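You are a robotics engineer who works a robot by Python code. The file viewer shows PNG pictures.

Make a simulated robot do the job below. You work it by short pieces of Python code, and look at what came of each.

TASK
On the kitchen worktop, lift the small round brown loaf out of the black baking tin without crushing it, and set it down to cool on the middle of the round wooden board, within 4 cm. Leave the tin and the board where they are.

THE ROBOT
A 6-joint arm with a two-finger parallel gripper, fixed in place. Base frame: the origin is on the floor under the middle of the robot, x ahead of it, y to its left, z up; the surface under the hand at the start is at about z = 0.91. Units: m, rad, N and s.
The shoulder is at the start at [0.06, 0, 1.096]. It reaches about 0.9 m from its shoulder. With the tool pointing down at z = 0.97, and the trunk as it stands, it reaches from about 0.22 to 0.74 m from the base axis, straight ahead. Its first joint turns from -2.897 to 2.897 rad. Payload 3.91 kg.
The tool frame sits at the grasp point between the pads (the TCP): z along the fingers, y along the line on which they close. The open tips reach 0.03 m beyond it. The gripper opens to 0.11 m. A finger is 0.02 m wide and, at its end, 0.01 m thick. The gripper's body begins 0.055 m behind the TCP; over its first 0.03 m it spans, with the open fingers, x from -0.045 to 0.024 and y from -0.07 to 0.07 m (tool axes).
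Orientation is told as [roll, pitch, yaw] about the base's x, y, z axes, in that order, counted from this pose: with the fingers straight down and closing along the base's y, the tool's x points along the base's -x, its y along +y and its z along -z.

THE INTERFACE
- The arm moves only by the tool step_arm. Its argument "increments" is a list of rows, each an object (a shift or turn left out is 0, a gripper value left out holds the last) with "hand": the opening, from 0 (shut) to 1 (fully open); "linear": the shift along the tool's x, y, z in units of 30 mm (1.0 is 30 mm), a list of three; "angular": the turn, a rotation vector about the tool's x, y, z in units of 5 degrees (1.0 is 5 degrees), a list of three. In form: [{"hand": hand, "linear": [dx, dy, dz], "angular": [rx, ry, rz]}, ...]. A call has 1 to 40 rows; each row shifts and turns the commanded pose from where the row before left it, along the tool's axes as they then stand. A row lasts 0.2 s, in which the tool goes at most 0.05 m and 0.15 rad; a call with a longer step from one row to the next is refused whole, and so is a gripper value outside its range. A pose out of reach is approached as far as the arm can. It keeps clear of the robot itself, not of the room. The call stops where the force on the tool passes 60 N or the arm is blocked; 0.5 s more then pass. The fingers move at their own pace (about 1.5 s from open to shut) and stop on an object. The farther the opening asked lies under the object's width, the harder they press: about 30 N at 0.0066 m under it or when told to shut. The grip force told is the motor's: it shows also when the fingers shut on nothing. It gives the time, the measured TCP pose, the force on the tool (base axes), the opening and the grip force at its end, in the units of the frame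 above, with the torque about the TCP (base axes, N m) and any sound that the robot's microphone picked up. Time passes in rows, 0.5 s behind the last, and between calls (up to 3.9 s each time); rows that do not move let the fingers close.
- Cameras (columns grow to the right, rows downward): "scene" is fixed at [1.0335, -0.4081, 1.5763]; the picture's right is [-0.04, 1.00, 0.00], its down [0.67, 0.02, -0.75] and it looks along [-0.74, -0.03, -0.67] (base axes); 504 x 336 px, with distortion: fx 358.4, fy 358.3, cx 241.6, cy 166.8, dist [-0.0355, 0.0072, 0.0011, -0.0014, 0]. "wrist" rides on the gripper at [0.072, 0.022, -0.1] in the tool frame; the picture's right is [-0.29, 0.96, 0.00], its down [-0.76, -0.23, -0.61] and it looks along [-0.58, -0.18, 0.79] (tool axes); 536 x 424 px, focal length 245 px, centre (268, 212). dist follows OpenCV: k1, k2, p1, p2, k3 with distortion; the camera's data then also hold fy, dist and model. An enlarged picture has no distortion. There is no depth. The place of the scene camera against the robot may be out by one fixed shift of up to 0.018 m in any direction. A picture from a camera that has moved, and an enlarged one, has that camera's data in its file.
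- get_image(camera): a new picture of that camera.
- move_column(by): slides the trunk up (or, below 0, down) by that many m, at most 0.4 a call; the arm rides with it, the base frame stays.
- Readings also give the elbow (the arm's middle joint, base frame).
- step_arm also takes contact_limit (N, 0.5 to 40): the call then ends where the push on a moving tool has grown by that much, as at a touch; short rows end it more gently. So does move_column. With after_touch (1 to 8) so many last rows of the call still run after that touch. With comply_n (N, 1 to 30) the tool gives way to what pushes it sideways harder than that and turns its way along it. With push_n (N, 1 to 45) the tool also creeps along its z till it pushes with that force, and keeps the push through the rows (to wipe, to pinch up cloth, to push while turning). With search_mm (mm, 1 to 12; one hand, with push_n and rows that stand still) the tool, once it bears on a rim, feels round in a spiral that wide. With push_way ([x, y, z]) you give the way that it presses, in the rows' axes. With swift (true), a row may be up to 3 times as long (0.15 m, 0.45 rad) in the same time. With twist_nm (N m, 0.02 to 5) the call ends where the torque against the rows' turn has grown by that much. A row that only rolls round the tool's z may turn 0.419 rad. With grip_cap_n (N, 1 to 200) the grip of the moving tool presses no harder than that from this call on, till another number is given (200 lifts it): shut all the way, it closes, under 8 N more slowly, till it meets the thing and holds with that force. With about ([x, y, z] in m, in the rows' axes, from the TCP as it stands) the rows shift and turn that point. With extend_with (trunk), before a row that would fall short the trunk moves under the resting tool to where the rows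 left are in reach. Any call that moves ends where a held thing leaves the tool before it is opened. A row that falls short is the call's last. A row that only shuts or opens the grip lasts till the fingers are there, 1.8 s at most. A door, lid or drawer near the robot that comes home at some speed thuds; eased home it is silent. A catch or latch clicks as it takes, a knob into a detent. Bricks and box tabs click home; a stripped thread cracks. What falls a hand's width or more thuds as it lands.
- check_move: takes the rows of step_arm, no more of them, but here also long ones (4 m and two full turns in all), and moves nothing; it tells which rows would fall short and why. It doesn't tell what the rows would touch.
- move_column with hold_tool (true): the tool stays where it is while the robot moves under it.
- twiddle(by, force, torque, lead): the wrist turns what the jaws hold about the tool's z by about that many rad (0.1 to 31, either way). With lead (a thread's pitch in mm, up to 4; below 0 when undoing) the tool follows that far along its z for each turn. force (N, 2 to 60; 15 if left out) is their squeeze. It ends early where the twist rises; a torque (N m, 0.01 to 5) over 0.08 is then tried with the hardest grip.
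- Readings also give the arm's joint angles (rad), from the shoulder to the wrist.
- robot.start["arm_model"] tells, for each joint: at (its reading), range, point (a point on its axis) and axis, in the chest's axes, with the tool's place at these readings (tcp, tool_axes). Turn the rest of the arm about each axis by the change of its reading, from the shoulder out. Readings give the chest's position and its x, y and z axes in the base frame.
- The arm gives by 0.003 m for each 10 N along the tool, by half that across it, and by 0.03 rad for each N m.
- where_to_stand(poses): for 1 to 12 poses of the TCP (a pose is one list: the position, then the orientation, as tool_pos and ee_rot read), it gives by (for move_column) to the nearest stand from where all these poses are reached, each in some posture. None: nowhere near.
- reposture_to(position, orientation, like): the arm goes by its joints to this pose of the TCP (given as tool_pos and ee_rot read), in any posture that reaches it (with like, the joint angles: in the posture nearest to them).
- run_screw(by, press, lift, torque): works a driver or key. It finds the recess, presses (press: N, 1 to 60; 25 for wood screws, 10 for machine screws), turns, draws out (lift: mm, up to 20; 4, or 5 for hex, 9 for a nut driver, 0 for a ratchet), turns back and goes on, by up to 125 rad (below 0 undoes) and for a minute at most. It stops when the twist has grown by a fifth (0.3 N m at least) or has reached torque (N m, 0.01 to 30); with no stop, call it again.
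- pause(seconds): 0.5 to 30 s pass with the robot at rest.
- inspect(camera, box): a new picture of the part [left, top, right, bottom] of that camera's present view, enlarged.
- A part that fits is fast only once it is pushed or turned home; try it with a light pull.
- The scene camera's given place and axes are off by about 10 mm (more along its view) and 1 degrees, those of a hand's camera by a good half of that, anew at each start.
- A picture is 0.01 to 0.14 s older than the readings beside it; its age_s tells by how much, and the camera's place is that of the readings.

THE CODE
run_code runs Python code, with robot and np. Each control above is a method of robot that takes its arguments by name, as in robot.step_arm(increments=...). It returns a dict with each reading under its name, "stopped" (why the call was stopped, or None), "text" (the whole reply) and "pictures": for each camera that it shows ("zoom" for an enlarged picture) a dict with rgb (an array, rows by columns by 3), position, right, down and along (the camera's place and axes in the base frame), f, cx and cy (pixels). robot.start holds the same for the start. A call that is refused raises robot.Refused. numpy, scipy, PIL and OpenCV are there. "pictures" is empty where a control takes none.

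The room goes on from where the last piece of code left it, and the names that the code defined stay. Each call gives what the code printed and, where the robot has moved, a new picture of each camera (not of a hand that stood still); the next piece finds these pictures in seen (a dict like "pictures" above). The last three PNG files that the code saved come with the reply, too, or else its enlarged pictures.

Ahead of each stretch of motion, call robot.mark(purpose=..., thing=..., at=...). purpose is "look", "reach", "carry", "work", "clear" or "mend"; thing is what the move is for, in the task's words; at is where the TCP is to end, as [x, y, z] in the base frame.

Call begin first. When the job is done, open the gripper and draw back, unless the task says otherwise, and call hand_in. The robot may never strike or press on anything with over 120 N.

Request:
begin()

```text
The code runs in /workdir/runs/start0.
clock: 0.0
tool_pos: [0.1418, -0.4482, 1.1749]
ee_rot: [-0.001, -0.001, 0.0]
contact_force: [0.9, -0.1, -0.8]
wrist_torque: [0.01, 0.03, 0.01]
finger_gap: 0.1101
grip_force: 0.1
joint angles: [1.391, 0.426, 0.0, 1.234, 0.0, 1.48, -1.391]
elbow: [0.0818, -0.12, 1.4411]
trunk travel left (down, up): [-0.536, 0.054]
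chest position: [0.0, -0.0002, 1.0961]
chest axes: [[1.0, 0.0, 0.0001], [0.0, 1.0, 0.0005], [-0.0001, -0.0005, 1.0]]
at 0 s; pictures: scene, wrist
```

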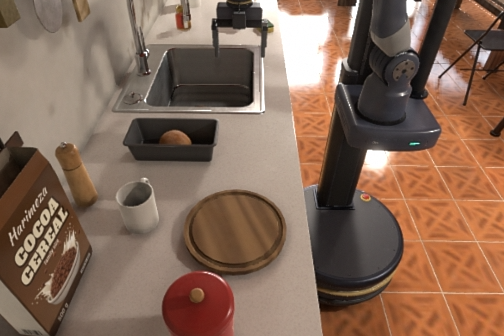

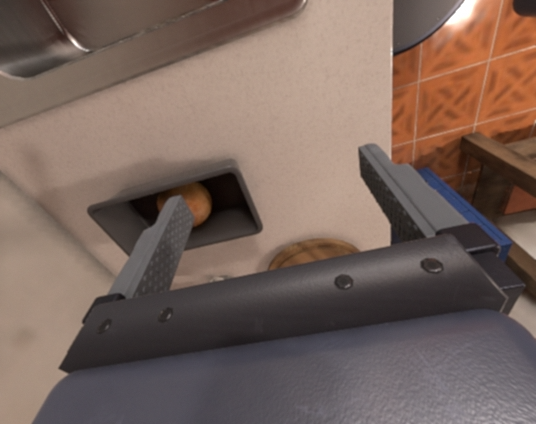

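```python
print(robot.start.keys())
for k,v in robot.start.items():
    if k!='pictures': print(k, v)
for k,v in robot.start['pictures'].items():
    print(k,{a:b for a,b in v.items() if a!='rgb'})
z1=robot.inspect(camera='scene',box=[110,95,230,175])
z2=robot.inspect(camera='scene',box=[165,180,305,280])
z3=robot.inspect(camera='wrist',box=[75,130,275,280])
for z in (z1,z2,z3):
    print({a:(b if a!='rgb' else b.shape) for a,b in z['pictures']['zoom'].items()})
```

```text
dict_keys(['stopped', 'text', 'clock', 'tool_pos', 'ee_rot', 'contact_force', 'wrist_torque', 'finger_gap', 'grip_force', 'joint angles', 'elbow', 'trunk travel left (down, up)', 'chest position', 'chest axes', 'pictures', 'arm_model'])
stopped None
text clock: 0.0
tool_pos: [0.1418, -0.4482, 1.1749]
ee_rot: [-0.001, -0.001, 0.0]
contact_force: [0.9, -0.1, -0.8]
wrist_torque: [0.01, 0.03, 0.01]
finger_gap: 0.1101
grip_force: 0.1
joint angles: [1.391, 0.426, 0.0, 1.234, 0.0, 1.48, -1.391]
elbow: [0.0818, -0.12, 1.4411]
trunk travel left (down, up): [-0.536, 0.054]
chest position: [0.0, -0.0002, 1.0961]
chest axes: [[1.0, 0.0, 0.0001], [0.0, 1.0, 0.0005], [-0.0001, -0.0005, 1.0]]
clock 0.0
tool_pos [0.1418, -0.4482, 1.1749]
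ee_rot [-0.001, -0.001, 0.0]
contact_force [0.9, -0.1, -0.8]
wrist_torque [0.01, 0.03, 0.01]
finger_gap 0.1101
grip_force 0.1
joint angles [1.391, 0.426, 0.0, 1.234, 0.0, 1.48, -1.391]
elbow [0.0818, -0.12, 1.4411]
trunk travel left (down, up) [-0.536, 0.054]
chest position [0.0, -0.0002, 1.0961]
chest axes [[1.0, 0.0, 0.0001], [0.0, 1.0, 0.0005], [-0.0001, -0.0005, 1.0]]
arm_model {'at': [1.39015, 0.42656, 0.0, 1.23465, 0.0, 1.48021, -1.39033], 'range': [[-2.86234, 2.86234], [-1.46608, 2.05949], [0.0, 0.0], [0.03491, 2.6529], [-2.86234, 2.86234], [-2.00713, 2.00713], [-3.00197, 3.00197]], 'point': [[0.0601, 0.0005, -0.1655], [0.0601, 0.0006, 0.0002], [0.0683, -0.0438, 0.0996], [0.0823, -0.1205, 0.344], [0.1011, -0.2232, 0.3045], [0.1419, -0.4471, 0.2839], [0.1419, -0.4471, 0.2139]], 'axis': [[-0.0001, -0.0005, -1.0], [0.9837, 0.1796, -0.0002], [0.0, 0.0, 0.0], [0.9837, 0.1796, -0.0002], [0.1789, -0.9798, -0.0898], [0.9837, 0.1796, -0.0003], [-0.0002, -0.0006, -1.0]], 'slides': [False, False, False, False, False, False, False], 'tcp': [0.1419, -0.4472, 0.0789], 'tool_axes': [[-1.0, 0.0, 0.0002], [0.0, 1.0, -0.0006], [-0.0002, -0.0006, -1.0]]}
scene {'position': array([ 1.0335, -0.4081,  1.5763]), 'right': array([-0.0368,  0.9993,  0.    ]), 'down': array([ 0.6665,  0.0246, -0.7451]), 'along': array([-0.7446, -0.0274, -0.6669]), 'f': 358.4, 'cx': 241.6, 'cy': 166.8, 'fy': 358.3, 'dist': array([-0.0355,  0.0072,  0.0011, -0.0014,  0.    ]), 'model': 'radial', 'age_s': 0.049}
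wrist {'position': array([ 0.0707, -0.4269,  1.2735]), 'right': array([ 2.915e-01,  9.566e-01, -4.000e-04]), 'down': array([ 0.7591, -0.2312,  0.6085]), 'along': array([ 0.582 , -0.1776, -0.7936]), 'f': 244.6, 'cx': 268.0, 'cy': 212.0, 'age_s': 0.042}
{'position': array([ 1.0335, -0.4081,  1.5763]), 'right': array([-0.0368,  0.9993,  0.    ]), 'down': array([ 0.6665,  0.0246, -0.7451]), 'along': array([-0.7446, -0.0274, -0.6669]), 'f': 1476.5, 'cx': 548.2, 'cy': 297.8, 'age_s': 0.049, 'rgb': (332, 504, 3)}
{'position': array([ 1.0335, -0.4081,  1.5763]), 'right': array([-0.0368,  0.9993,  0.    ]), 'down': array([ 0.6665,  0.0246, -0.7451]), 'along': array([-0.7446, -0.0274, -0.6669]), 'f': 1184.0, 'cx': 273.5, 'cy': -43.8, 'age_s': 0.049, 'rgb': (332, 504, 3)}
{'position': array([ 0.0707, -0.4269,  1.2735]), 'right': array([ 2.915e-01,  9.566e-01, -4.000e-04]), 'down': array([ 0.7591, -0.2312,  0.6085]), 'along': array([ 0.582 , -0.1776, -0.7936]), 'f': 655.5, 'cx': 517.2, 'cy': 230.8, 'age_s': 0.042, 'rgb': (424, 536, 3)}
at 0 s; pictures: 002_zoom.png, 003_zoom.png, 004_zoom.png
```

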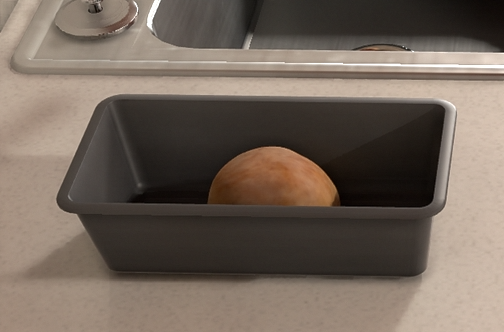

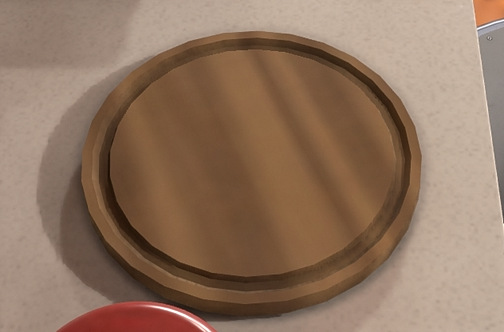

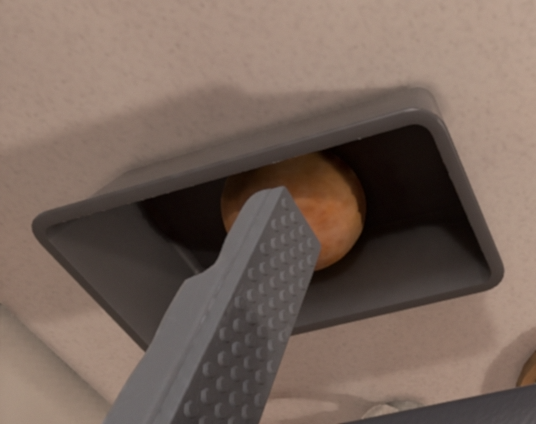

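```python
from PIL import Image
import cv2
Z1=z1['pictures']['zoom'];Z2=z2['pictures']['zoom'];Z3=z3['pictures']['zoom']
def ray(c,u,v):
    if 'dist' in c:
        K=np.array([[c['f'],0,c['cx']],[0,c['fy'],c['cy']],[0,0,1]])
        x,y=cv2.undistortPoints(np.array([[[u,v]]],float),K,np.array(c['dist']))[0,0]
    else:
        x=(u-c['cx'])/c['f'];y=(v-c['cy'])/c['f']
    d=np.array(c['along'])+x*np.array(c['right'])+y*np.array(c['down'])
    return np.array(c['position']),d/np.linalg.norm(d)
def onz(c,u,v,z):
    p,d=ray(c,u,v);return p+d*(z-p[2])/d[2]
def tri(*obs):
    A=np.zeros((3,3));b=np.zeros(3);rs=[]
    for c,u,v in obs:
        p,d=ray(c,u,v);M=np.eye(3)-np.outer(d,d);A+=M;b+=M@p;rs.append((p,M))
    X=np.linalg.solve(A,b)
    return X.round(4),[round(np.linalg.norm(M@(X-p)),4) for p,M in rs]
def proj(c,X):
    r=np.array(X)-c['position'];z=r@c['along']
    return np.array([c['cx']+c['f']*(r@c['right'])/z,c['cy']+c['f']*(r@c['down'])/z])
print(tri((Z1,105,97),(Z3,33,219)))
print(tri((Z1,454,102),(Z3,436,112)))
print(tri((Z1,441,213),(Z3,502,283)))
print('loaf',tri((Z1,274,200),(Z3,294,205)))
for z in (0.91,0.93):
    print([onz(Z2,u,v,z).round(3) for u,v in [(82,170),(421,160),(255,31),(250,305),(252,165)]])
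print('tin base',onz(Z1,112,273,0.91),onz(Z1,423,276,0.91), onz(Z3,430,90,0.91))
Image.fromarray(robot.start['pictures']['scene']['rgb']).resize((1512,1008),Image.LANCZOS).save('s.png')
Image.fromarray(robot.start['pictures']['wrist']['rgb']).resize((1072,848),Image.LANCZOS).save('w.png')
```

```text
(array([ 0.1937, -0.7411,  0.9948]), [np.float64(0.0064), np.float64(0.0064)])
(array([ 0.1935, -0.5035,  1.0017]), [np.float64(0.0001), np.float64(0.0001)])
(array([ 0.3071, -0.5052,  0.996 ]), [np.float64(0.0028), np.float64(0.0028)])
loaf (array([ 0.2477, -0.6221,  0.9545]), [np.float64(0.002), np.float64(0.002)])
[array([ 0.519, -0.562,  0.91 ]), array([ 0.502, -0.323,  0.91 ]), array([ 0.378, -0.447,  0.91 ]), array([ 0.622, -0.438,  0.91 ]), array([ 0.511, -0.442,  0.91 ])]
[array([ 0.535, -0.557,  0.93 ]), array([ 0.518, -0.326,  0.93 ]), array([ 0.398, -0.446,  0.93 ]), array([ 0.634, -0.437,  0.93 ]), array([ 0.526, -0.441,  0.93 ])]
tin base [ 0.27501334 -0.7370166   0.91      ] [ 0.27026551 -0.52238297  0.91      ] [ 0.22021725 -0.5272654   0.91      ]
at 0 s; pictures: s.png, w.png
```

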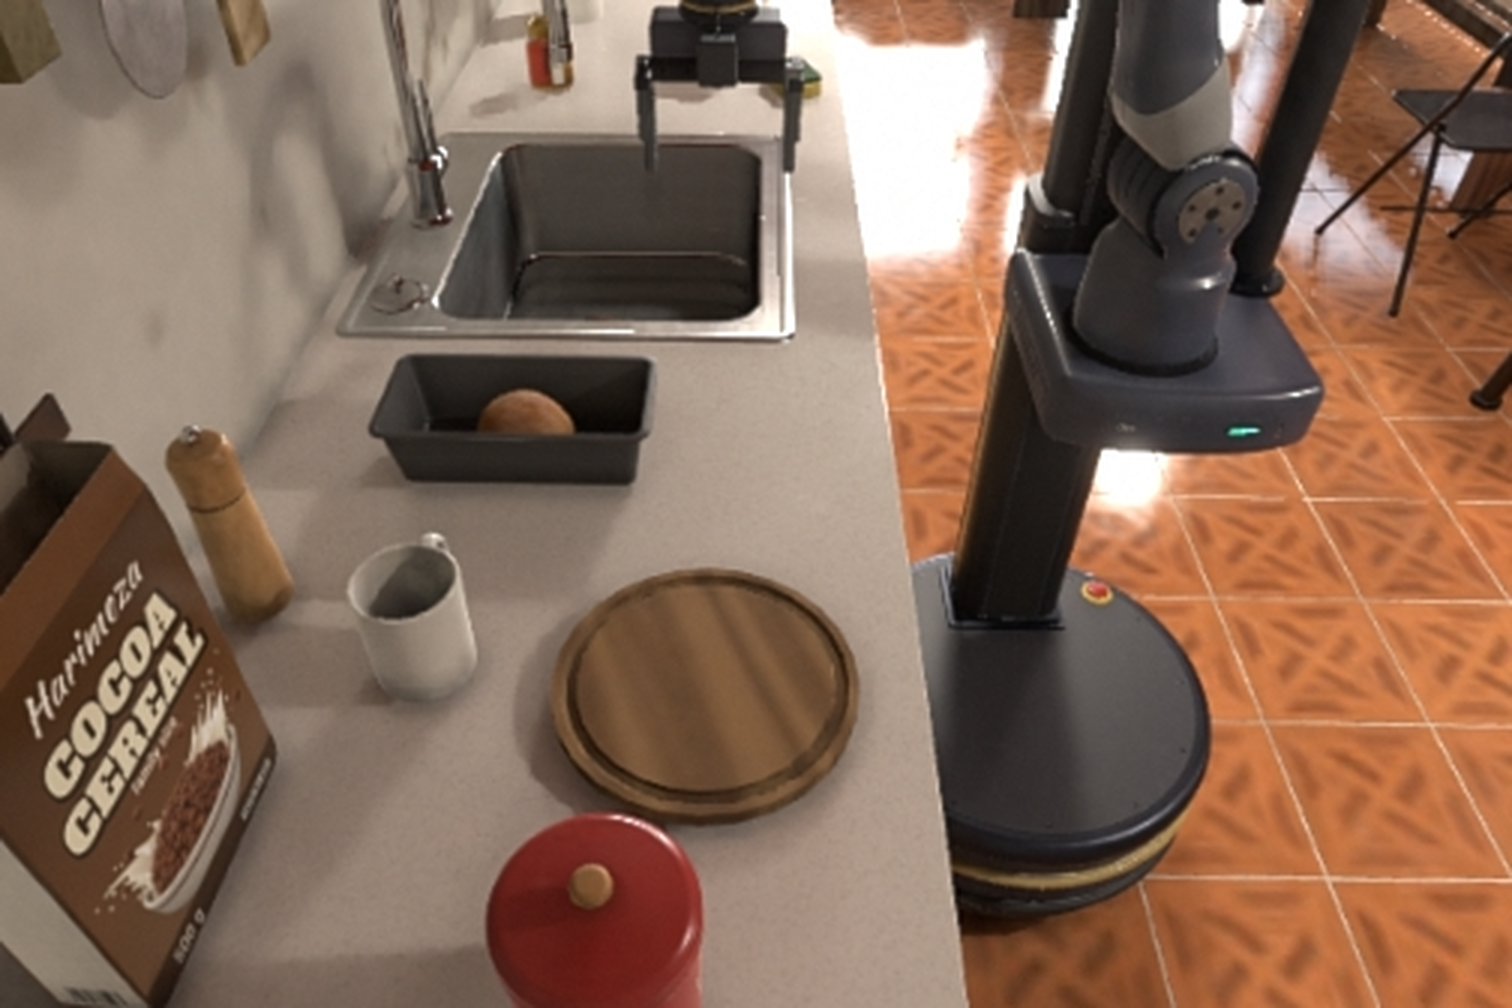

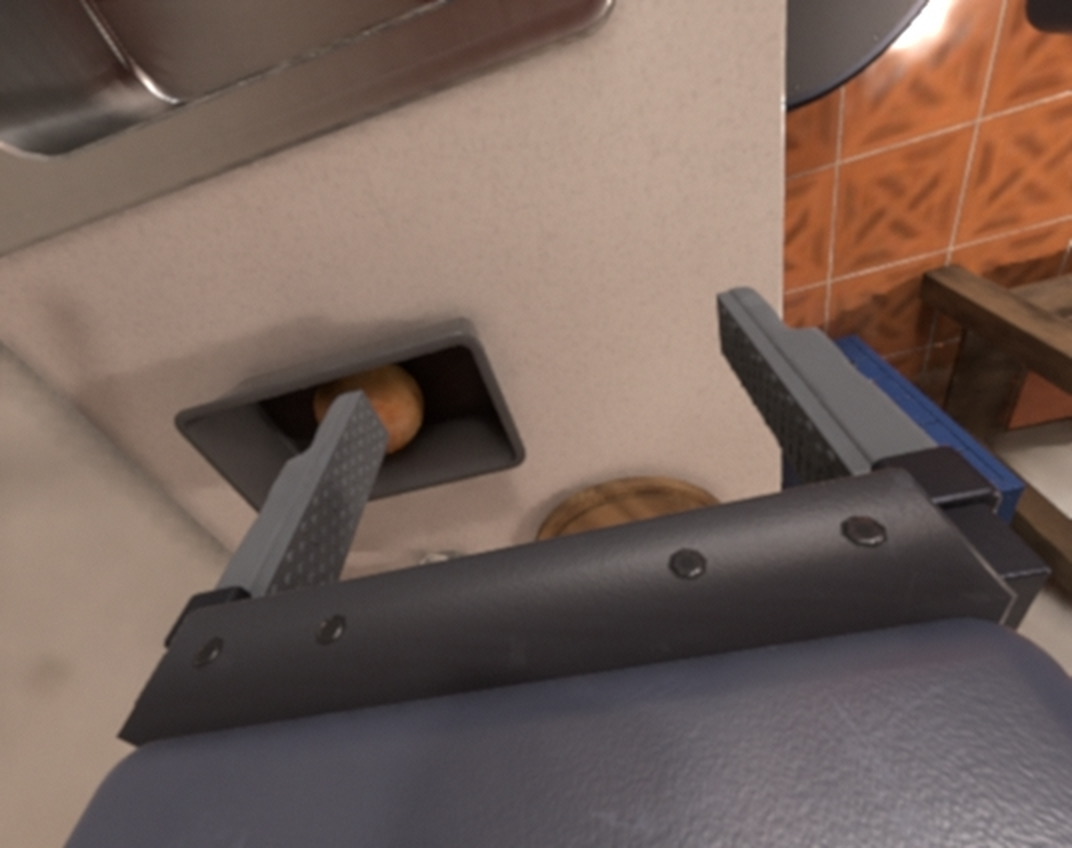

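```python
z4=robot.inspect(camera='scene',box=[195,0,285,66]);Z4=z4['pictures']['zoom']
T=np.array(robot.start['tool_pos'])
for s in(-1,1):
    print([proj(Z4,T+[dx,s*dy,-0.03]).round(1) for dx in (-0.01,0.01) for dy in (0.055,0.065)])
W0=robot.start['pictures']['wrist']
for s in(-1,1):
    print([(2*proj(W0,T+[dx,s*dy,-0.03])).round(1) for dx in (-0.01,0.01) for dy in (0.055,0.065)])
print(robot.where_to_stand(poses=[[0.248,-0.622,0.95,0,0,0],[0.248,-0.622,1.1,0,0,0],[0.52,-0.44,1.1,0,0,0],[0.52,-0.44,0.96,0,0,0]]))
```

```text
[array([145.6, 312.6]), array([127.2, 312.3]), array([142.4, 329.3]), array([123.8, 329. ])]
[array([347.8, 316. ]), array([366.2, 316.3]), array([347.8, 332.8]), array([366.6, 333.1])]
[array([357.6, 377.9]), array([329.1, 385.9]), array([387.9, 426.9]), array([361. , 433.7])]
[array([722.2, 276.6]), array([760.8, 265.9]), array([727. , 340.4]), array([762.4, 331.4])]
{'stopped': None, 'text': 'by: None', 'by': None, 'pictures': {}}
at 0 s; pictures: scene, wrist, 005_zoom.png
```

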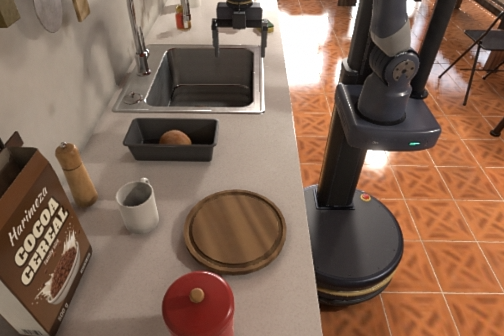

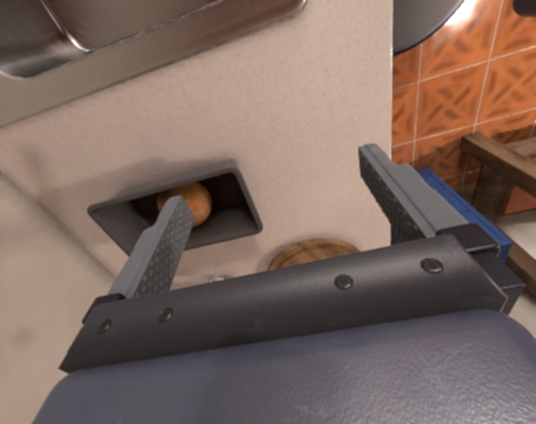

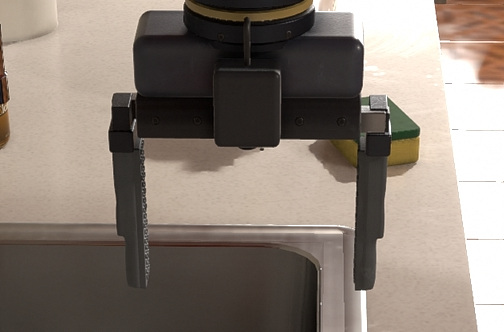

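```python
for p in [[0.248,-0.622,0.95,0,0,0],[0.248,-0.622,1.1,0,0,0],[0.52,-0.44,1.1,0,0,0],[0.52,-0.44,0.96,0,0,0],[0.55,-0.44,0.96,0,0,0],[0.55,-0.44,1.04,0,0,0],[0.1418,-0.4482,1.1749,0,0,0]]:
    print(p,robot.where_to_stand(poses=[p])['text'])
def rows_lin(d,n=1):
    d=np.array(d,float)/n
    return [{'linear':[-d[0]/0.03,d[1]/0.03,-d[2]/0.03]} for i in range(n)]
pts=[T,[0.26,-0.625,1.07],[0.26,-0.625,0.95],[0.26,-0.625,1.05],[0.4,-0.5,1.05],[0.55,-0.445,1.03],[0.55,-0.445,0.97]]
rows=sum([rows_lin(np.array(b)-np.array(a)) for a,b in zip(pts[:-1],pts[1:])],[])
print(robot.check_move(increments=rows)['text'])
def shifted(c,s):
    c=dict(c);c['position']=np.array(c['position'])+s;return c
sh=0.022*Z1['down']-0.0035*Z1['right']
A1=shifted(Z1,sh);A2=shifted(Z2,sh)
print(tri((A1,105,97),(Z3,33,219)))
print(tri((A1,454,102),(Z3,436,112)))
print(tri((A1,441,213),(Z3,502,283)))
print('loaf',tri((A1,274,200),(Z3,294,205)))
for z in (0.91,0.93):
    print([onz(A2,u,v,z).round(3) for u,v in [(82,170),(421,160),(255,31),(250,305),(252,165)]])
print('tin base',onz(A1,112,273,0.91),onz(A1,423,276,0.91), onz(Z3,430,90,0.91))
S0=shifted(robot.start['pictures']['scene'],sh)
print('sink corner',onz(S0,795/3,338/3,0.91),onz(W0,612/2,15/2,0.91))
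print('board far',onz(W0,630/2,477/2,0.91),onz(W0,630/2,477/2,0.93))
print('edge',onz(S0,880/3,360/3,0.91),onz(S0,940/3,810/3,0.91),onz(W0,786/2,20/2,0.91),onz(W0,782/2,470/2,0.91))
```

```text
[0.248, -0.622, 0.95, 0, 0, 0] by: 0.0
[0.248, -0.622, 1.1, 0, 0, 0] by: None
[0.52, -0.44, 1.1, 0, 0, 0] by: None
[0.52, -0.44, 0.96, 0, 0, 0] by: 0.0
[0.55, -0.44, 0.96, 0, 0, 0] by: 0.0
[0.55, -0.44, 1.04, 0, 0, 0] by: None
[0.1418, -0.4482, 1.1749, 0, 0, 0] by: 0.0
every row is in reach
(array([ 0.2005, -0.751 ,  0.9778]), [np.float64(0.0004), np.float64(0.0004)])
(array([ 0.2025, -0.5081,  0.9817]), [np.float64(0.0009), np.float64(0.0009)])
(array([ 0.3212, -0.5091,  0.9793]), [np.float64(0.0038), np.float64(0.0038)])
loaf (array([ 0.2574, -0.6293,  0.9361]), [np.float64(0.0014), np.float64(0.0014)])
[array([ 0.547, -0.561,  0.91 ]), array([ 0.53 , -0.328,  0.91 ]), array([ 0.409, -0.449,  0.91 ]), array([ 0.647, -0.44 ,  0.91 ]), array([ 0.538, -0.445,  0.91 ])]
[array([ 0.562, -0.556,  0.93 ]), array([ 0.546, -0.331,  0.93 ]), array([ 0.429, -0.448,  0.93 ]), array([ 0.659, -0.439,  0.93 ]), array([ 0.554, -0.444,  0.93 ])]
tin base [ 0.3084653 -0.731881   0.91     ] [ 0.30383428 -0.52252775  0.91      ] [ 0.22021725 -0.5272654   0.91      ]
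sink corner [ 0.05388419 -0.37087994  0.91      ] [ 0.06864412 -0.38104118  0.91      ]
board far [ 0.43045436 -0.43630883  0.91      ] [ 0.41066045 -0.43579115  0.93      ]
edge [ 0.0926476  -0.28095912  0.91      ] [ 0.63630735 -0.2779225   0.91      ] [ 0.09988315 -0.2860812   0.91      ] [ 0.46547768 -0.28788368  0.91      ]
at 0 s; pictures: scene, wrist
```

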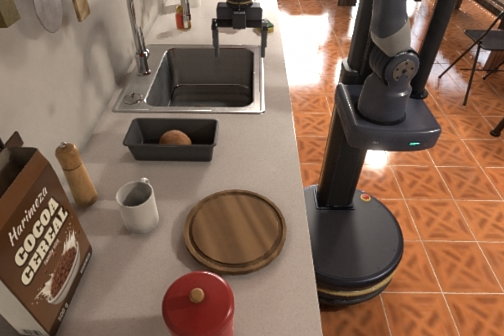

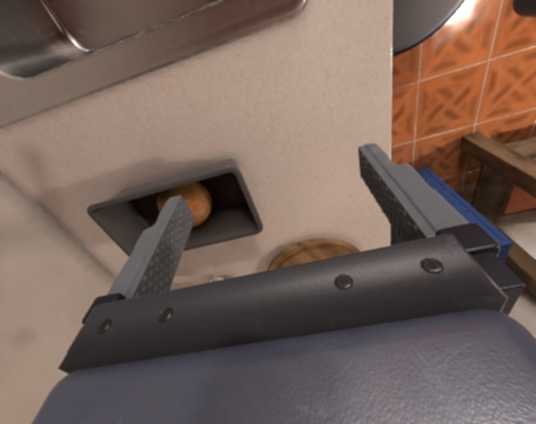

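```python
from scipy.spatial.transform import Rotation as Rot
cmd=np.array(robot.start['tool_pos'],float)
def rows_from(P,start,hand=None):
    rows=[];prev=np.array(start,float)
    for p in P:
        d=p-prev;prev=p
        r={'linear':[float(-d[0]/0.03),float(d[1]/0.03),float(-d[2]/0.03)]}
        if hand is not None:r['hand']=hand
        rows.append(r)
    return rows
def bez(ctrl,n):
    ctrl=np.array(ctrl,float)
    def ev(t):
        q=ctrl.copy()
        while len(q)>1:q=(1-t)*q[:-1]+t*q[1:]
        return q[0]
    D=np.array([ev(t) for t in np.linspace(0,1,400)])
    s=np.r_[0,np.cumsum(np.linalg.norm(np.diff(D,axis=0),axis=1))]
    u=np.linspace(0,1,n+1)[1:];u=(1-np.cos(np.pi*u))/2*s[-1]
    return np.stack([np.interp(u,s,D[:,k]) for k in range(3)],1)
goal=np.array([0.258,-0.629,1.045])
P=bez([cmd,[0.24,-0.60,1.12],goal],11)
rows=rows_from(P,cmd,1.0)
c=robot.check_move(increments=rows);print(c['text'])
if 'every row' in c['text']:
    robot.mark(purpose='reach',thing='small round brown loaf',at=goal.tolist())
    r=robot.step_arm(increments=rows);cmd=goal.copy()
    print(r['text'])
```

```text
every row is in reach
clock: 3.2
tool_pos: [0.2592, -0.6292, 1.0435]
ee_rot: [0.001, -0.001, 0.0]
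contact_force: [0.2, -1.0, -0.4]
wrist_torque: [0.01, -0.03, 0.01]
finger_gap: 0.1101
grip_force: 0.0
joint angles: [1.265, 1.157, 0.0, 0.382, 0.0, 1.6, -1.265]
elbow: [0.1569, -0.3054, 1.2711]
joints allow a turn about the tool's z of: [4.189, -1.745]
trunk travel left (down, up): [-0.536, 0.054]
chest position: [0.0003, -0.001, 1.0965]
chest axes: [[1.0, 0.0, -0.0002], [0.0, 1.0, 0.0011], [0.0002, -0.0011, 1.0]]
at 3 s; pictures: scene, wrist
```

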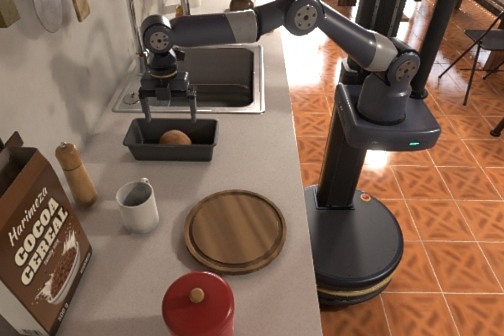

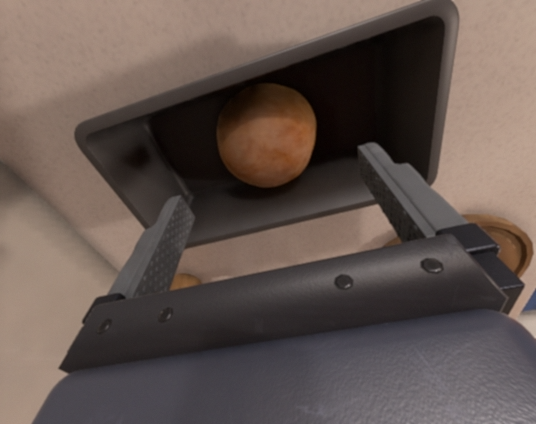

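```python
W1=seen['wrist'];S1=seen['scene']
z5=robot.inspect(camera='wrist',box=[187,70,347,197]);Z5=z5['pictures']['zoom']
z6=robot.inspect(camera='scene',box=[110,85,230,165]);Z6=z6['pictures']['zoom']
T1=np.array(r['tool_pos'])
A6=shifted(Z6,sh)
for s in(-1,1):
    print([proj(A6,T1+[dx,s*dy,-0.03]).round(1) for dx in (-0.01,0.01) for dy in (0.055,0.065)])
Image.fromarray(Z5['rgb']).resize((1072,848),Image.LANCZOS).save('a.png')
Image.fromarray(Z6['rgb']).resize((1008,664),Image.LANCZOS).save('b.png')
Image.fromarray(W1['rgb']).resize((1072,848),Image.LANCZOS).save('c.png')
print({a:(b if a!='rgb' else b.shape) for a,b in Z5.items()})
print({a:(b if a!='rgb' else b.shape) for a,b in Z6.items()})
```

```text
[array([176.6, 137.5]), array([161.5, 137.1]), array([169.6, 155. ]), array([154.3, 154.6])]
[array([343.6, 141. ]), array([358.9, 141.3]), array([339.3, 158.6]), array([354.8, 158.9])]
{'position': array([ 0.1859, -0.6072,  1.144 ]), 'right': array([0.29 , 0.957, 0.001]), 'down': array([ 0.7591, -0.2307,  0.6086]), 'along': array([ 0.5827, -0.1758, -0.7934]), 'f': 816.6, 'cx': 271.3, 'cy': 474.1, 'age_s': 0.03, 'rgb': (424, 536, 3)}
{'position': array([ 1.0335, -0.4081,  1.5763]), 'right': array([-0.0368,  0.9993,  0.    ]), 'down': array([ 0.6665,  0.0246, -0.7451]), 'along': array([-0.7446, -0.0274, -0.6669]), 'f': 1474.9, 'cx': 548.1, 'cy': 339.1, 'age_s': 0.037, 'rgb': (332, 504, 3)}
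at 3 s; pictures: a.png, b.png, c.png
```

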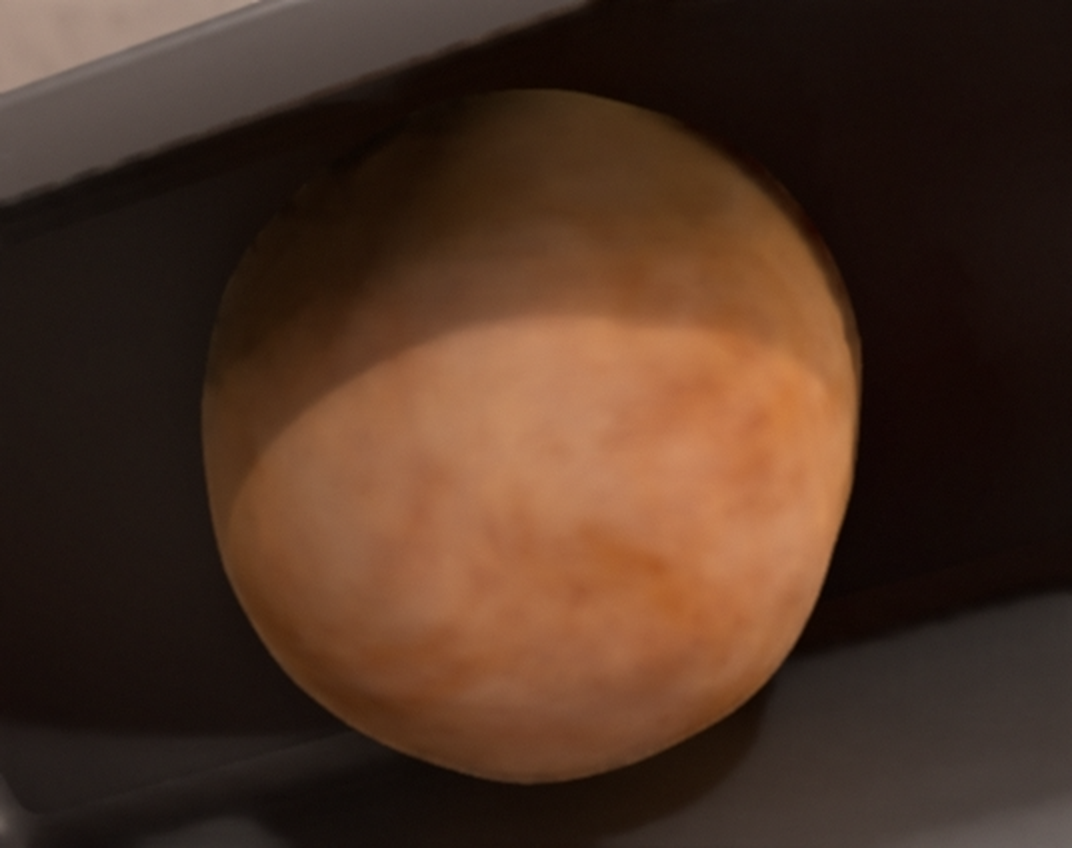

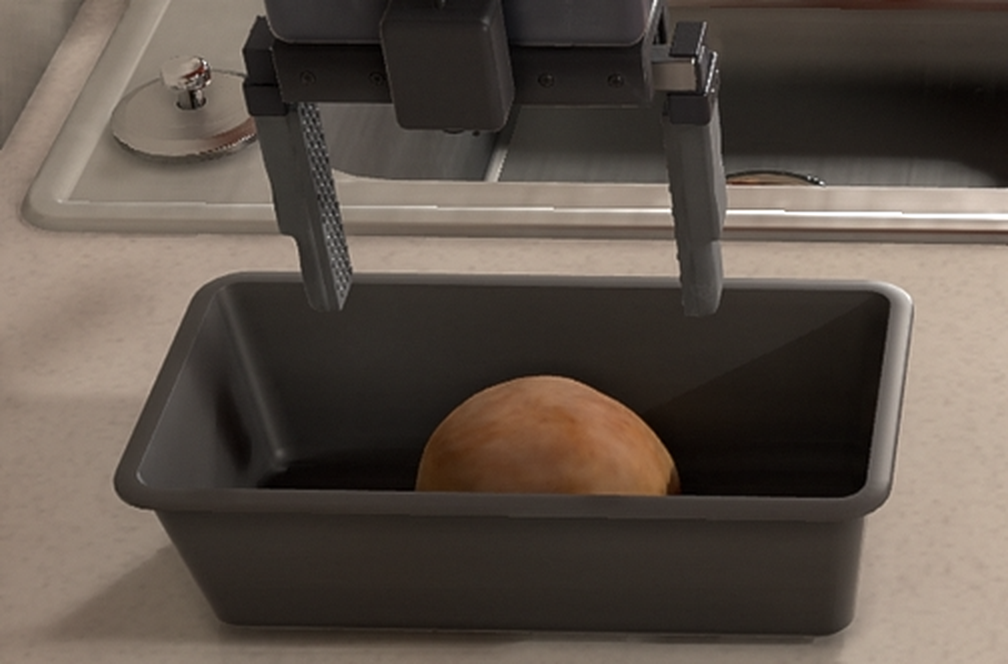

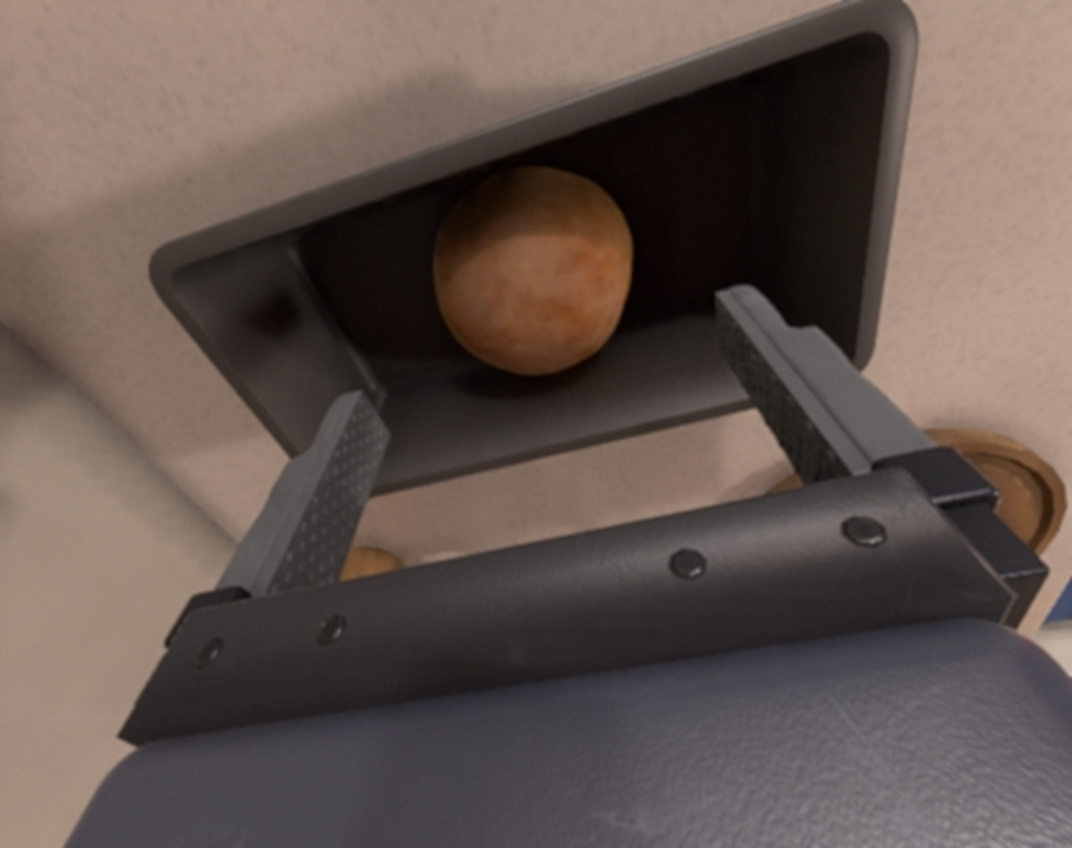

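```python
from scipy.optimize import least_squares
o5=np.array([(540,88),(660,113),(770,178),(838,280),(861,370),(852,490),(815,615),(760,688),(660,750),(530,784),(400,750),(300,685),(225,570),(202,420),(225,290),(300,190),(410,115)])/2
o6=np.array([(417,485),(428,440),(465,402),(540,375),(590,386),(635,417),(668,460),(680,490)])/2
o3=np.array([(222,200),(226,180),(325,155),(355,178),(366,208),(358,238),(338,262),(320,270)])
print(np.array([onz(Z5,u,v,0.935) for u,v in o5]).round(4))
def res(p):
    c=p[:3];s=np.array([p[3],p[3],p[4]]);out=[]
    for cam,o in((Z5,o5),(A6,o6),(Z3,o3)):
        for u,v in o:
            q,d=ray(cam,u,v);q=(q-c)/s;d=d/s;d/=np.linalg.norm(d)
            out.append((np.linalg.norm(q-d*(q@d))-1)*p[3])
    return np.array(out)
f=least_squares(res,[0.258,-0.629,0.936,0.045,0.03]);print(f.x.round(4),(f.fun*1000).round(1))
print('corner -x-y',tri((A6,228/2,287/2),(W1,172/2,274/2),(Z3,45,229)),tri((W1,172/2,274/2),(Z3,45,229)))
print('corner -x+y',tri((A6,886/2,295/2),(W1,882/2,36/2),(Z3,426,126)),tri((W1,882/2,36/2),(Z3,426,126)))
print('floor corner',onz(W1,385/2,400/2,0.913),onz(W1,295/2,250/2,0.913),onz(A6,283/2,465/2,0.913))
# board: inner disc and outer rim
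inner=[(110,165),(125,110),(175,66),(250,50),(320,62),(375,102),(398,155),(385,212),(335,258),(250,277),(175,260),(128,218)]
outer=[(82,170),(98,110),(150,57),(250,31),(330,42),(392,88),(421,155)]
def circ(Pn):
    Pn=np.array(Pn)[:,:2];g=least_squares(lambda p:np.linalg.norm(Pn-p[:2],axis=1)-p[2],[*Pn.mean(0),0.1]);return g.x.round(4),np.abs(g.fun).max().round(4)
for z in (0.92,0.925,0.93,0.935):
    ci=circ([onz(A2,u,v,z) for u,v in inner]);co=circ([onz(A2,u,v,z) for u,v in outer])
    wp=[onz(W0,u/2,v/2,z) for u,v in[(538,535),(570,494),(630,477),(690,484),(718,500)]]+[onz(W1,u/2,v/2,z) for u,v in[(935,429),(1000,434),(1045,462),(1066,500),(1050,542)]]
    print(z,ci,co,[round(float(np.linalg.norm(p[:2]-ci[0][:2])),3) for p in wp])
```

```text
[[ 0.2201 -0.6177  0.935 ]
 [ 0.2266 -0.6051  0.935 ]
 [ 0.2372 -0.5944  0.935 ]
 [ 0.251  -0.5888  0.935 ]
 [ 0.2627 -0.588   0.935 ]
 [ 0.278  -0.592   0.935 ]
 [ 0.2944 -0.6002  0.935 ]
 [ 0.3034 -0.6099  0.935 ]
 [ 0.3092 -0.6262  0.935 ]
 [ 0.3092 -0.6463  0.935 ]
 [ 0.298  -0.663   0.935 ]
 [ 0.2837 -0.673   0.935 ]
 [ 0.2643 -0.6762  0.935 ]
 [ 0.2443 -0.6707  0.935 ]
 [ 0.2302 -0.6613  0.935 ]
 [ 0.2223 -0.6482  0.935 ]
 [ 0.2184 -0.6329  0.935 ]]
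[ 0.2611 -0.6306  0.937   0.0432  0.0328] [-0.2 -0.3  0.3 -0.2 -0.9 -2.1 -0.7  0.   0.   1.5  0.8  1.1  0.5 -0.3
  0.3 -0.4 -0.4 -2.4 -1.3 -1.   1.  -0.2 -1.2  1.5  4.8  1.   1.4 -1.2
  0.1 -0.1 -1.5  0.   0.4]
corner -x-y (array([ 0.2076, -0.7441,  0.9801]), [np.float64(0.0014), np.float64(0.0007), np.float64(0.0019)]) (array([ 0.2078, -0.7455,  0.9797]), [np.float64(0.0012), np.float64(0.0012)])
corner -x+y (array([ 0.2088, -0.5167,  0.9806]), [np.float64(0.0028), np.float64(0.0027), np.float64(0.0002)]) (array([ 0.2102, -0.5179,  0.9775]), [np.float64(0.0001), np.float64(0.0001)])
floor corner [ 0.31378691 -0.73618955  0.913     ] [ 0.22472964 -0.73642264  0.913     ] [ 0.2224376  -0.73254876  0.913     ]
0.92 (array([ 0.5359, -0.4435,  0.0981]), np.float64(0.0017)) (array([ 0.5331, -0.4447,  0.1155]), np.float64(0.0017)) [0.12, 0.123, 0.116, 0.109, 0.105, 0.115, 0.109, 0.102, 0.104, 0.107]
0.925 (array([ 0.5399, -0.4432,  0.0974]), np.float64(0.0017)) (array([ 0.5372, -0.4444,  0.1146]), np.float64(0.0017)) [0.124, 0.131, 0.125, 0.116, 0.11, 0.124, 0.116, 0.105, 0.101, 0.099]
0.93 (array([ 0.5439, -0.443 ,  0.0966]), np.float64(0.0017)) (array([ 0.5412, -0.4442,  0.1137]), np.float64(0.0017)) [0.128, 0.139, 0.133, 0.123, 0.115, 0.133, 0.124, 0.109, 0.1, 0.092]
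0.935 (array([ 0.5479, -0.4427,  0.0958]), np.float64(0.0017)) (array([ 0.5452, -0.4439,  0.1128]), np.float64(0.0017)) [0.133, 0.147, 0.142, 0.131, 0.121, 0.142, 0.132, 0.115, 0.101, 0.087]
at 3 s; pictures: none, as the robot has not moved
```

```python
goal=np.array([0.262,-0.631,0.951])
P=bez([cmd,[0.262,-0.631,1.02],[0.262,-0.631,1.0],goal],8)
robot.mark(purpose='reach',thing='small round brown loaf',at=goal.tolist())
r=robot.step_arm(increments=rows_from(P,cmd,1.0));cmd=goal.copy()
print(r['text'])
if r['stopped'] is None and np.linalg.norm(r['contact_force'])<3:
    r=robot.step_arm(increments=[{'hand':0.0},{'hand':0.0},{'hand':0.0}],grip_cap_n=5)
    print(r['text'])
```

```text
clock: 5.2
tool_pos: [0.2628, -0.6297, 0.9517]
ee_rot: [0.001, -0.001, 0.0]
contact_force: [0.5, 0.6, 0.2]
wrist_torque: [0.01, -0.02, 0.03]
finger_gap: 0.1101
grip_force: 0.1
joint angles: [1.26, 1.237, 0.0, 0.504, 0.0, 1.4, -1.26]
elbow: [0.1609, -0.3194, 1.2428]
joints allow a turn about the tool's z of: [4.189, -1.745]
trunk travel left (down, up): [-0.536, 0.054]
chest position: [0.0003, -0.0011, 1.0965]
chest axes: [[1.0, 0.0, -0.0002], [0.0, 1.0, 0.0012], [0.0002, -0.0012, 1.0]]
clock: 9.5
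tool_pos: [0.263, -0.6297, 0.9517]
ee_rot: [0.006, 0.002, -0.001]
contact_force: [0.1, -0.1, 0.0]
mean force: [-0.02, -0.1, 0.04]
wrist_torque: [-0.02, 0.02, 0.02]
finger_gap: 0.0579
grip_force: 2.7
joint angles: [1.258, 1.243, 0.0, 0.496, -0.002, 1.408, -1.258]
elbow: [0.1614, -0.3183, 1.2417]
joints allow a turn about the tool's z of: [4.189, -1.745]
trunk travel left (down, up): [-0.536, 0.054]
chest position: [0.0004, -0.0011, 1.0965]
chest axes: [[1.0, 0.0, -0.0002], [0.0, 1.0, 0.0012], [0.0002, -0.0012, 1.0]]
at 10 s; pictures: scene, wrist
```

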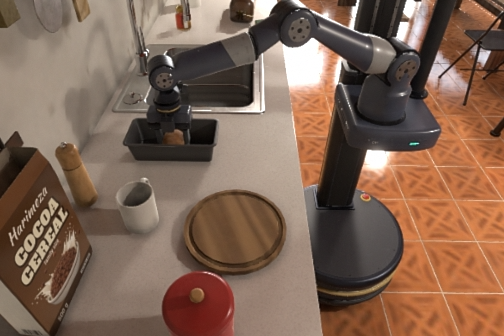

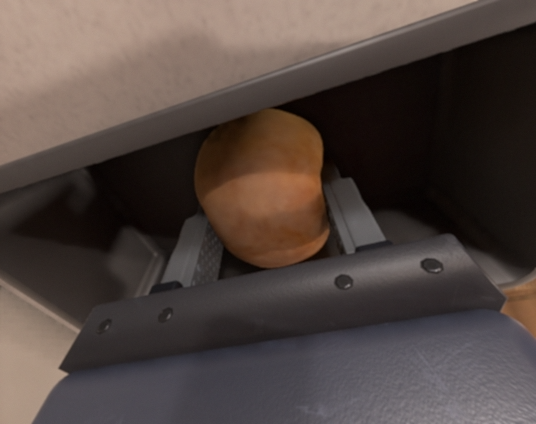

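```python
robot.mark(purpose='mend',thing='small round brown loaf',at=cmd.tolist())
r=robot.step_arm(increments=[{'hand':0.073/0.11}])
print(r['text'])
z7=robot.inspect(camera='wrist',box=[140,90,400,296])
z8=robot.inspect(camera='scene',box=[130,105,220,165])
```

```text
clock: 10.1
tool_pos: [0.2624, -0.6288, 0.9515]
ee_rot: [-0.001, 0.005, -0.001]
contact_force: [0.1, -0.1, 1.0]
mean force: [0.09, 0.03, -0.51]
wrist_torque: [0.0, 0.01, -0.03]
finger_gap: 0.0735
grip_force: 0.9
joint angles: [1.26, 1.234, 0.0, 0.511, -0.003, 1.395, -1.258]
elbow: [0.1618, -0.3194, 1.2447]
joints allow a turn about the tool's z of: [4.189, -1.745]
trunk travel left (down, up): [-0.536, 0.054]
chest position: [0.0004, -0.0011, 1.0965]
chest axes: [[1.0, 0.0, -0.0002], [0.0, 1.0, 0.0012], [0.0002, -0.0012, 1.0]]
at 10 s; pictures: scene, wrist, 026_zoom.png, 027_zoom.png
```

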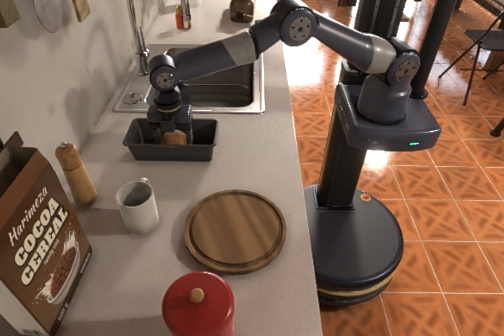

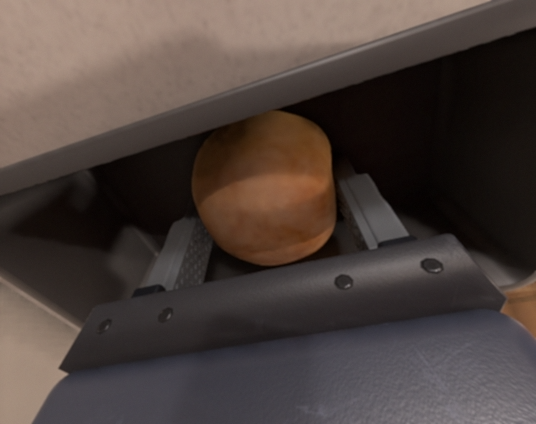

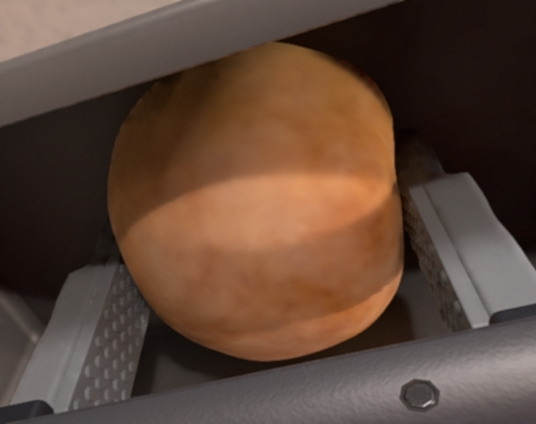

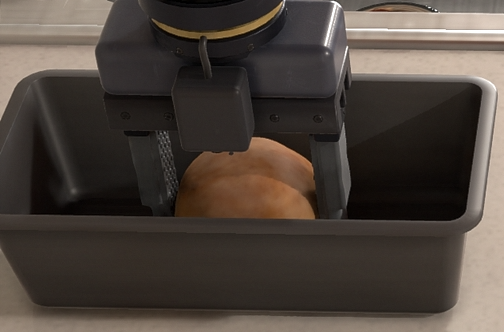

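```python
Wg=seen['wrist']
robot.mark(purpose='carry',thing='small round brown loaf',at=[0.539,-0.445,0.963])
goal=cmd+[0,0,0.03]
r=robot.step_arm(increments=rows_from(bez([cmd,goal],5),cmd));cmd=goal.copy()
print(r['text'])
z7=robot.inspect(camera='wrist',box=[140,90,400,296])
z8=robot.inspect(camera='scene',box=[130,105,220,165])
```

```text
clock: 11.6
tool_pos: [0.262, -0.63, 0.9821]
ee_rot: [0.001, 0.005, -0.001]
contact_force: [0.3, 0.0, -0.9]
wrist_torque: [0.0, -0.02, 0.03]
finger_gap: 0.0763
grip_force: 0.0
joint angles: [1.258, 1.21, 0.0, 0.466, -0.003, 1.466, -1.258]
elbow: [0.1605, -0.3122, 1.2552]
joints allow a turn about the tool's z of: [4.189, -1.745]
trunk travel left (down, up): [-0.536, 0.054]
chest position: [0.0004, -0.0012, 1.0965]
chest axes: [[1.0, 0.0, -0.0002], [0.0, 1.0, 0.0012], [0.0002, -0.0012, 1.0]]
at 12 s; pictures: scene, wrist, 030_zoom.png, 031_zoom.png
```

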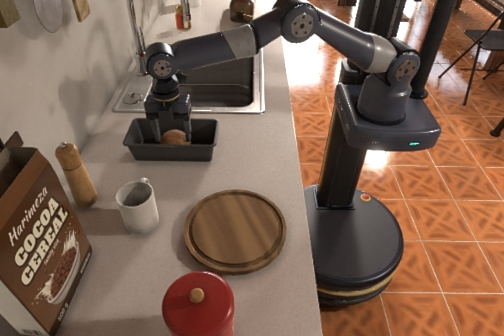

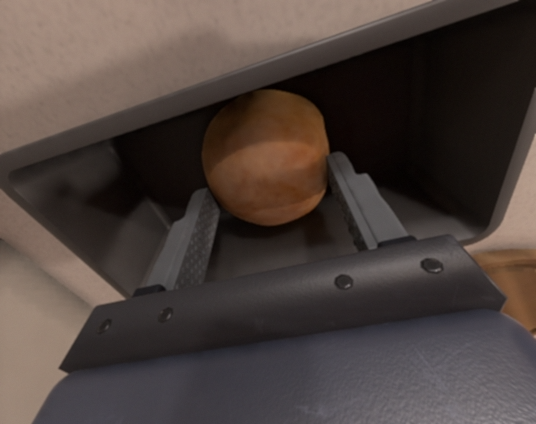

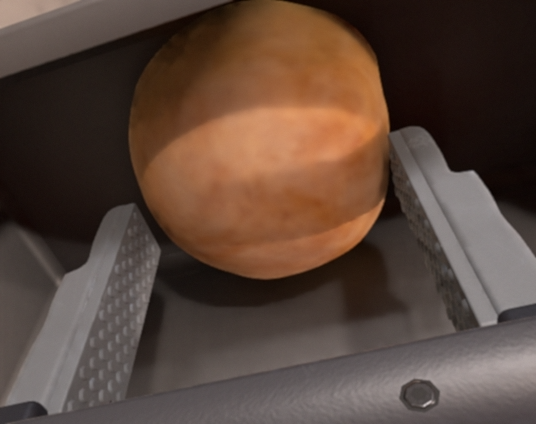

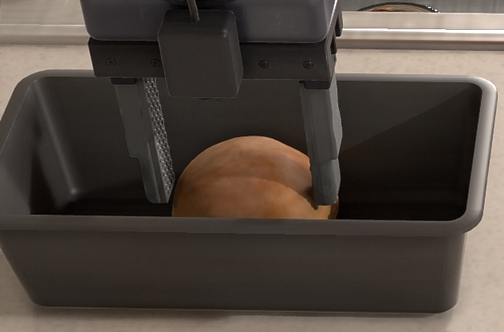

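```python
z9=robot.inspect(camera='wrist',box=[166,78,366,236]);Z9=z9['pictures']['zoom']
Z8=z8['pictures']['zoom'];A8=shifted(Z8,sh)
g=lambda a:(255*(a/255.)**0.6).astype(np.uint8)
Image.fromarray(g(Z9['rgb'])).resize((1072,848),Image.LANCZOS).save('a.png')
Image.fromarray(g(Z8['rgb'])).resize((1008,664),Image.LANCZOS).save('b.png')
T2=np.array(r['tool_pos'])
for s in(-1,1):
    print([(2*proj(A8,T2+[dx,s*dy,-0.03])).round(1) for dx in (-0.01,0.01) for dy in (0.038,0.048)])
print([(2*proj(A8,[0.2611,-0.6306+s*0.0432,0.937])).round(1) for s in (-1,1)])
```

```text
[array([346.7, 352.9]), array([307.8, 352.1]), array([330.4, 401.1]), array([290.9, 400.2])]
[array([643.5, 359.6]), array([682.6, 360.5]), array([631.6, 407.9]), array([671.3, 408.8])]
[array([325.8, 421.2]), array([662.1, 428.9])]
at 12 s; pictures: a.png, b.png
```

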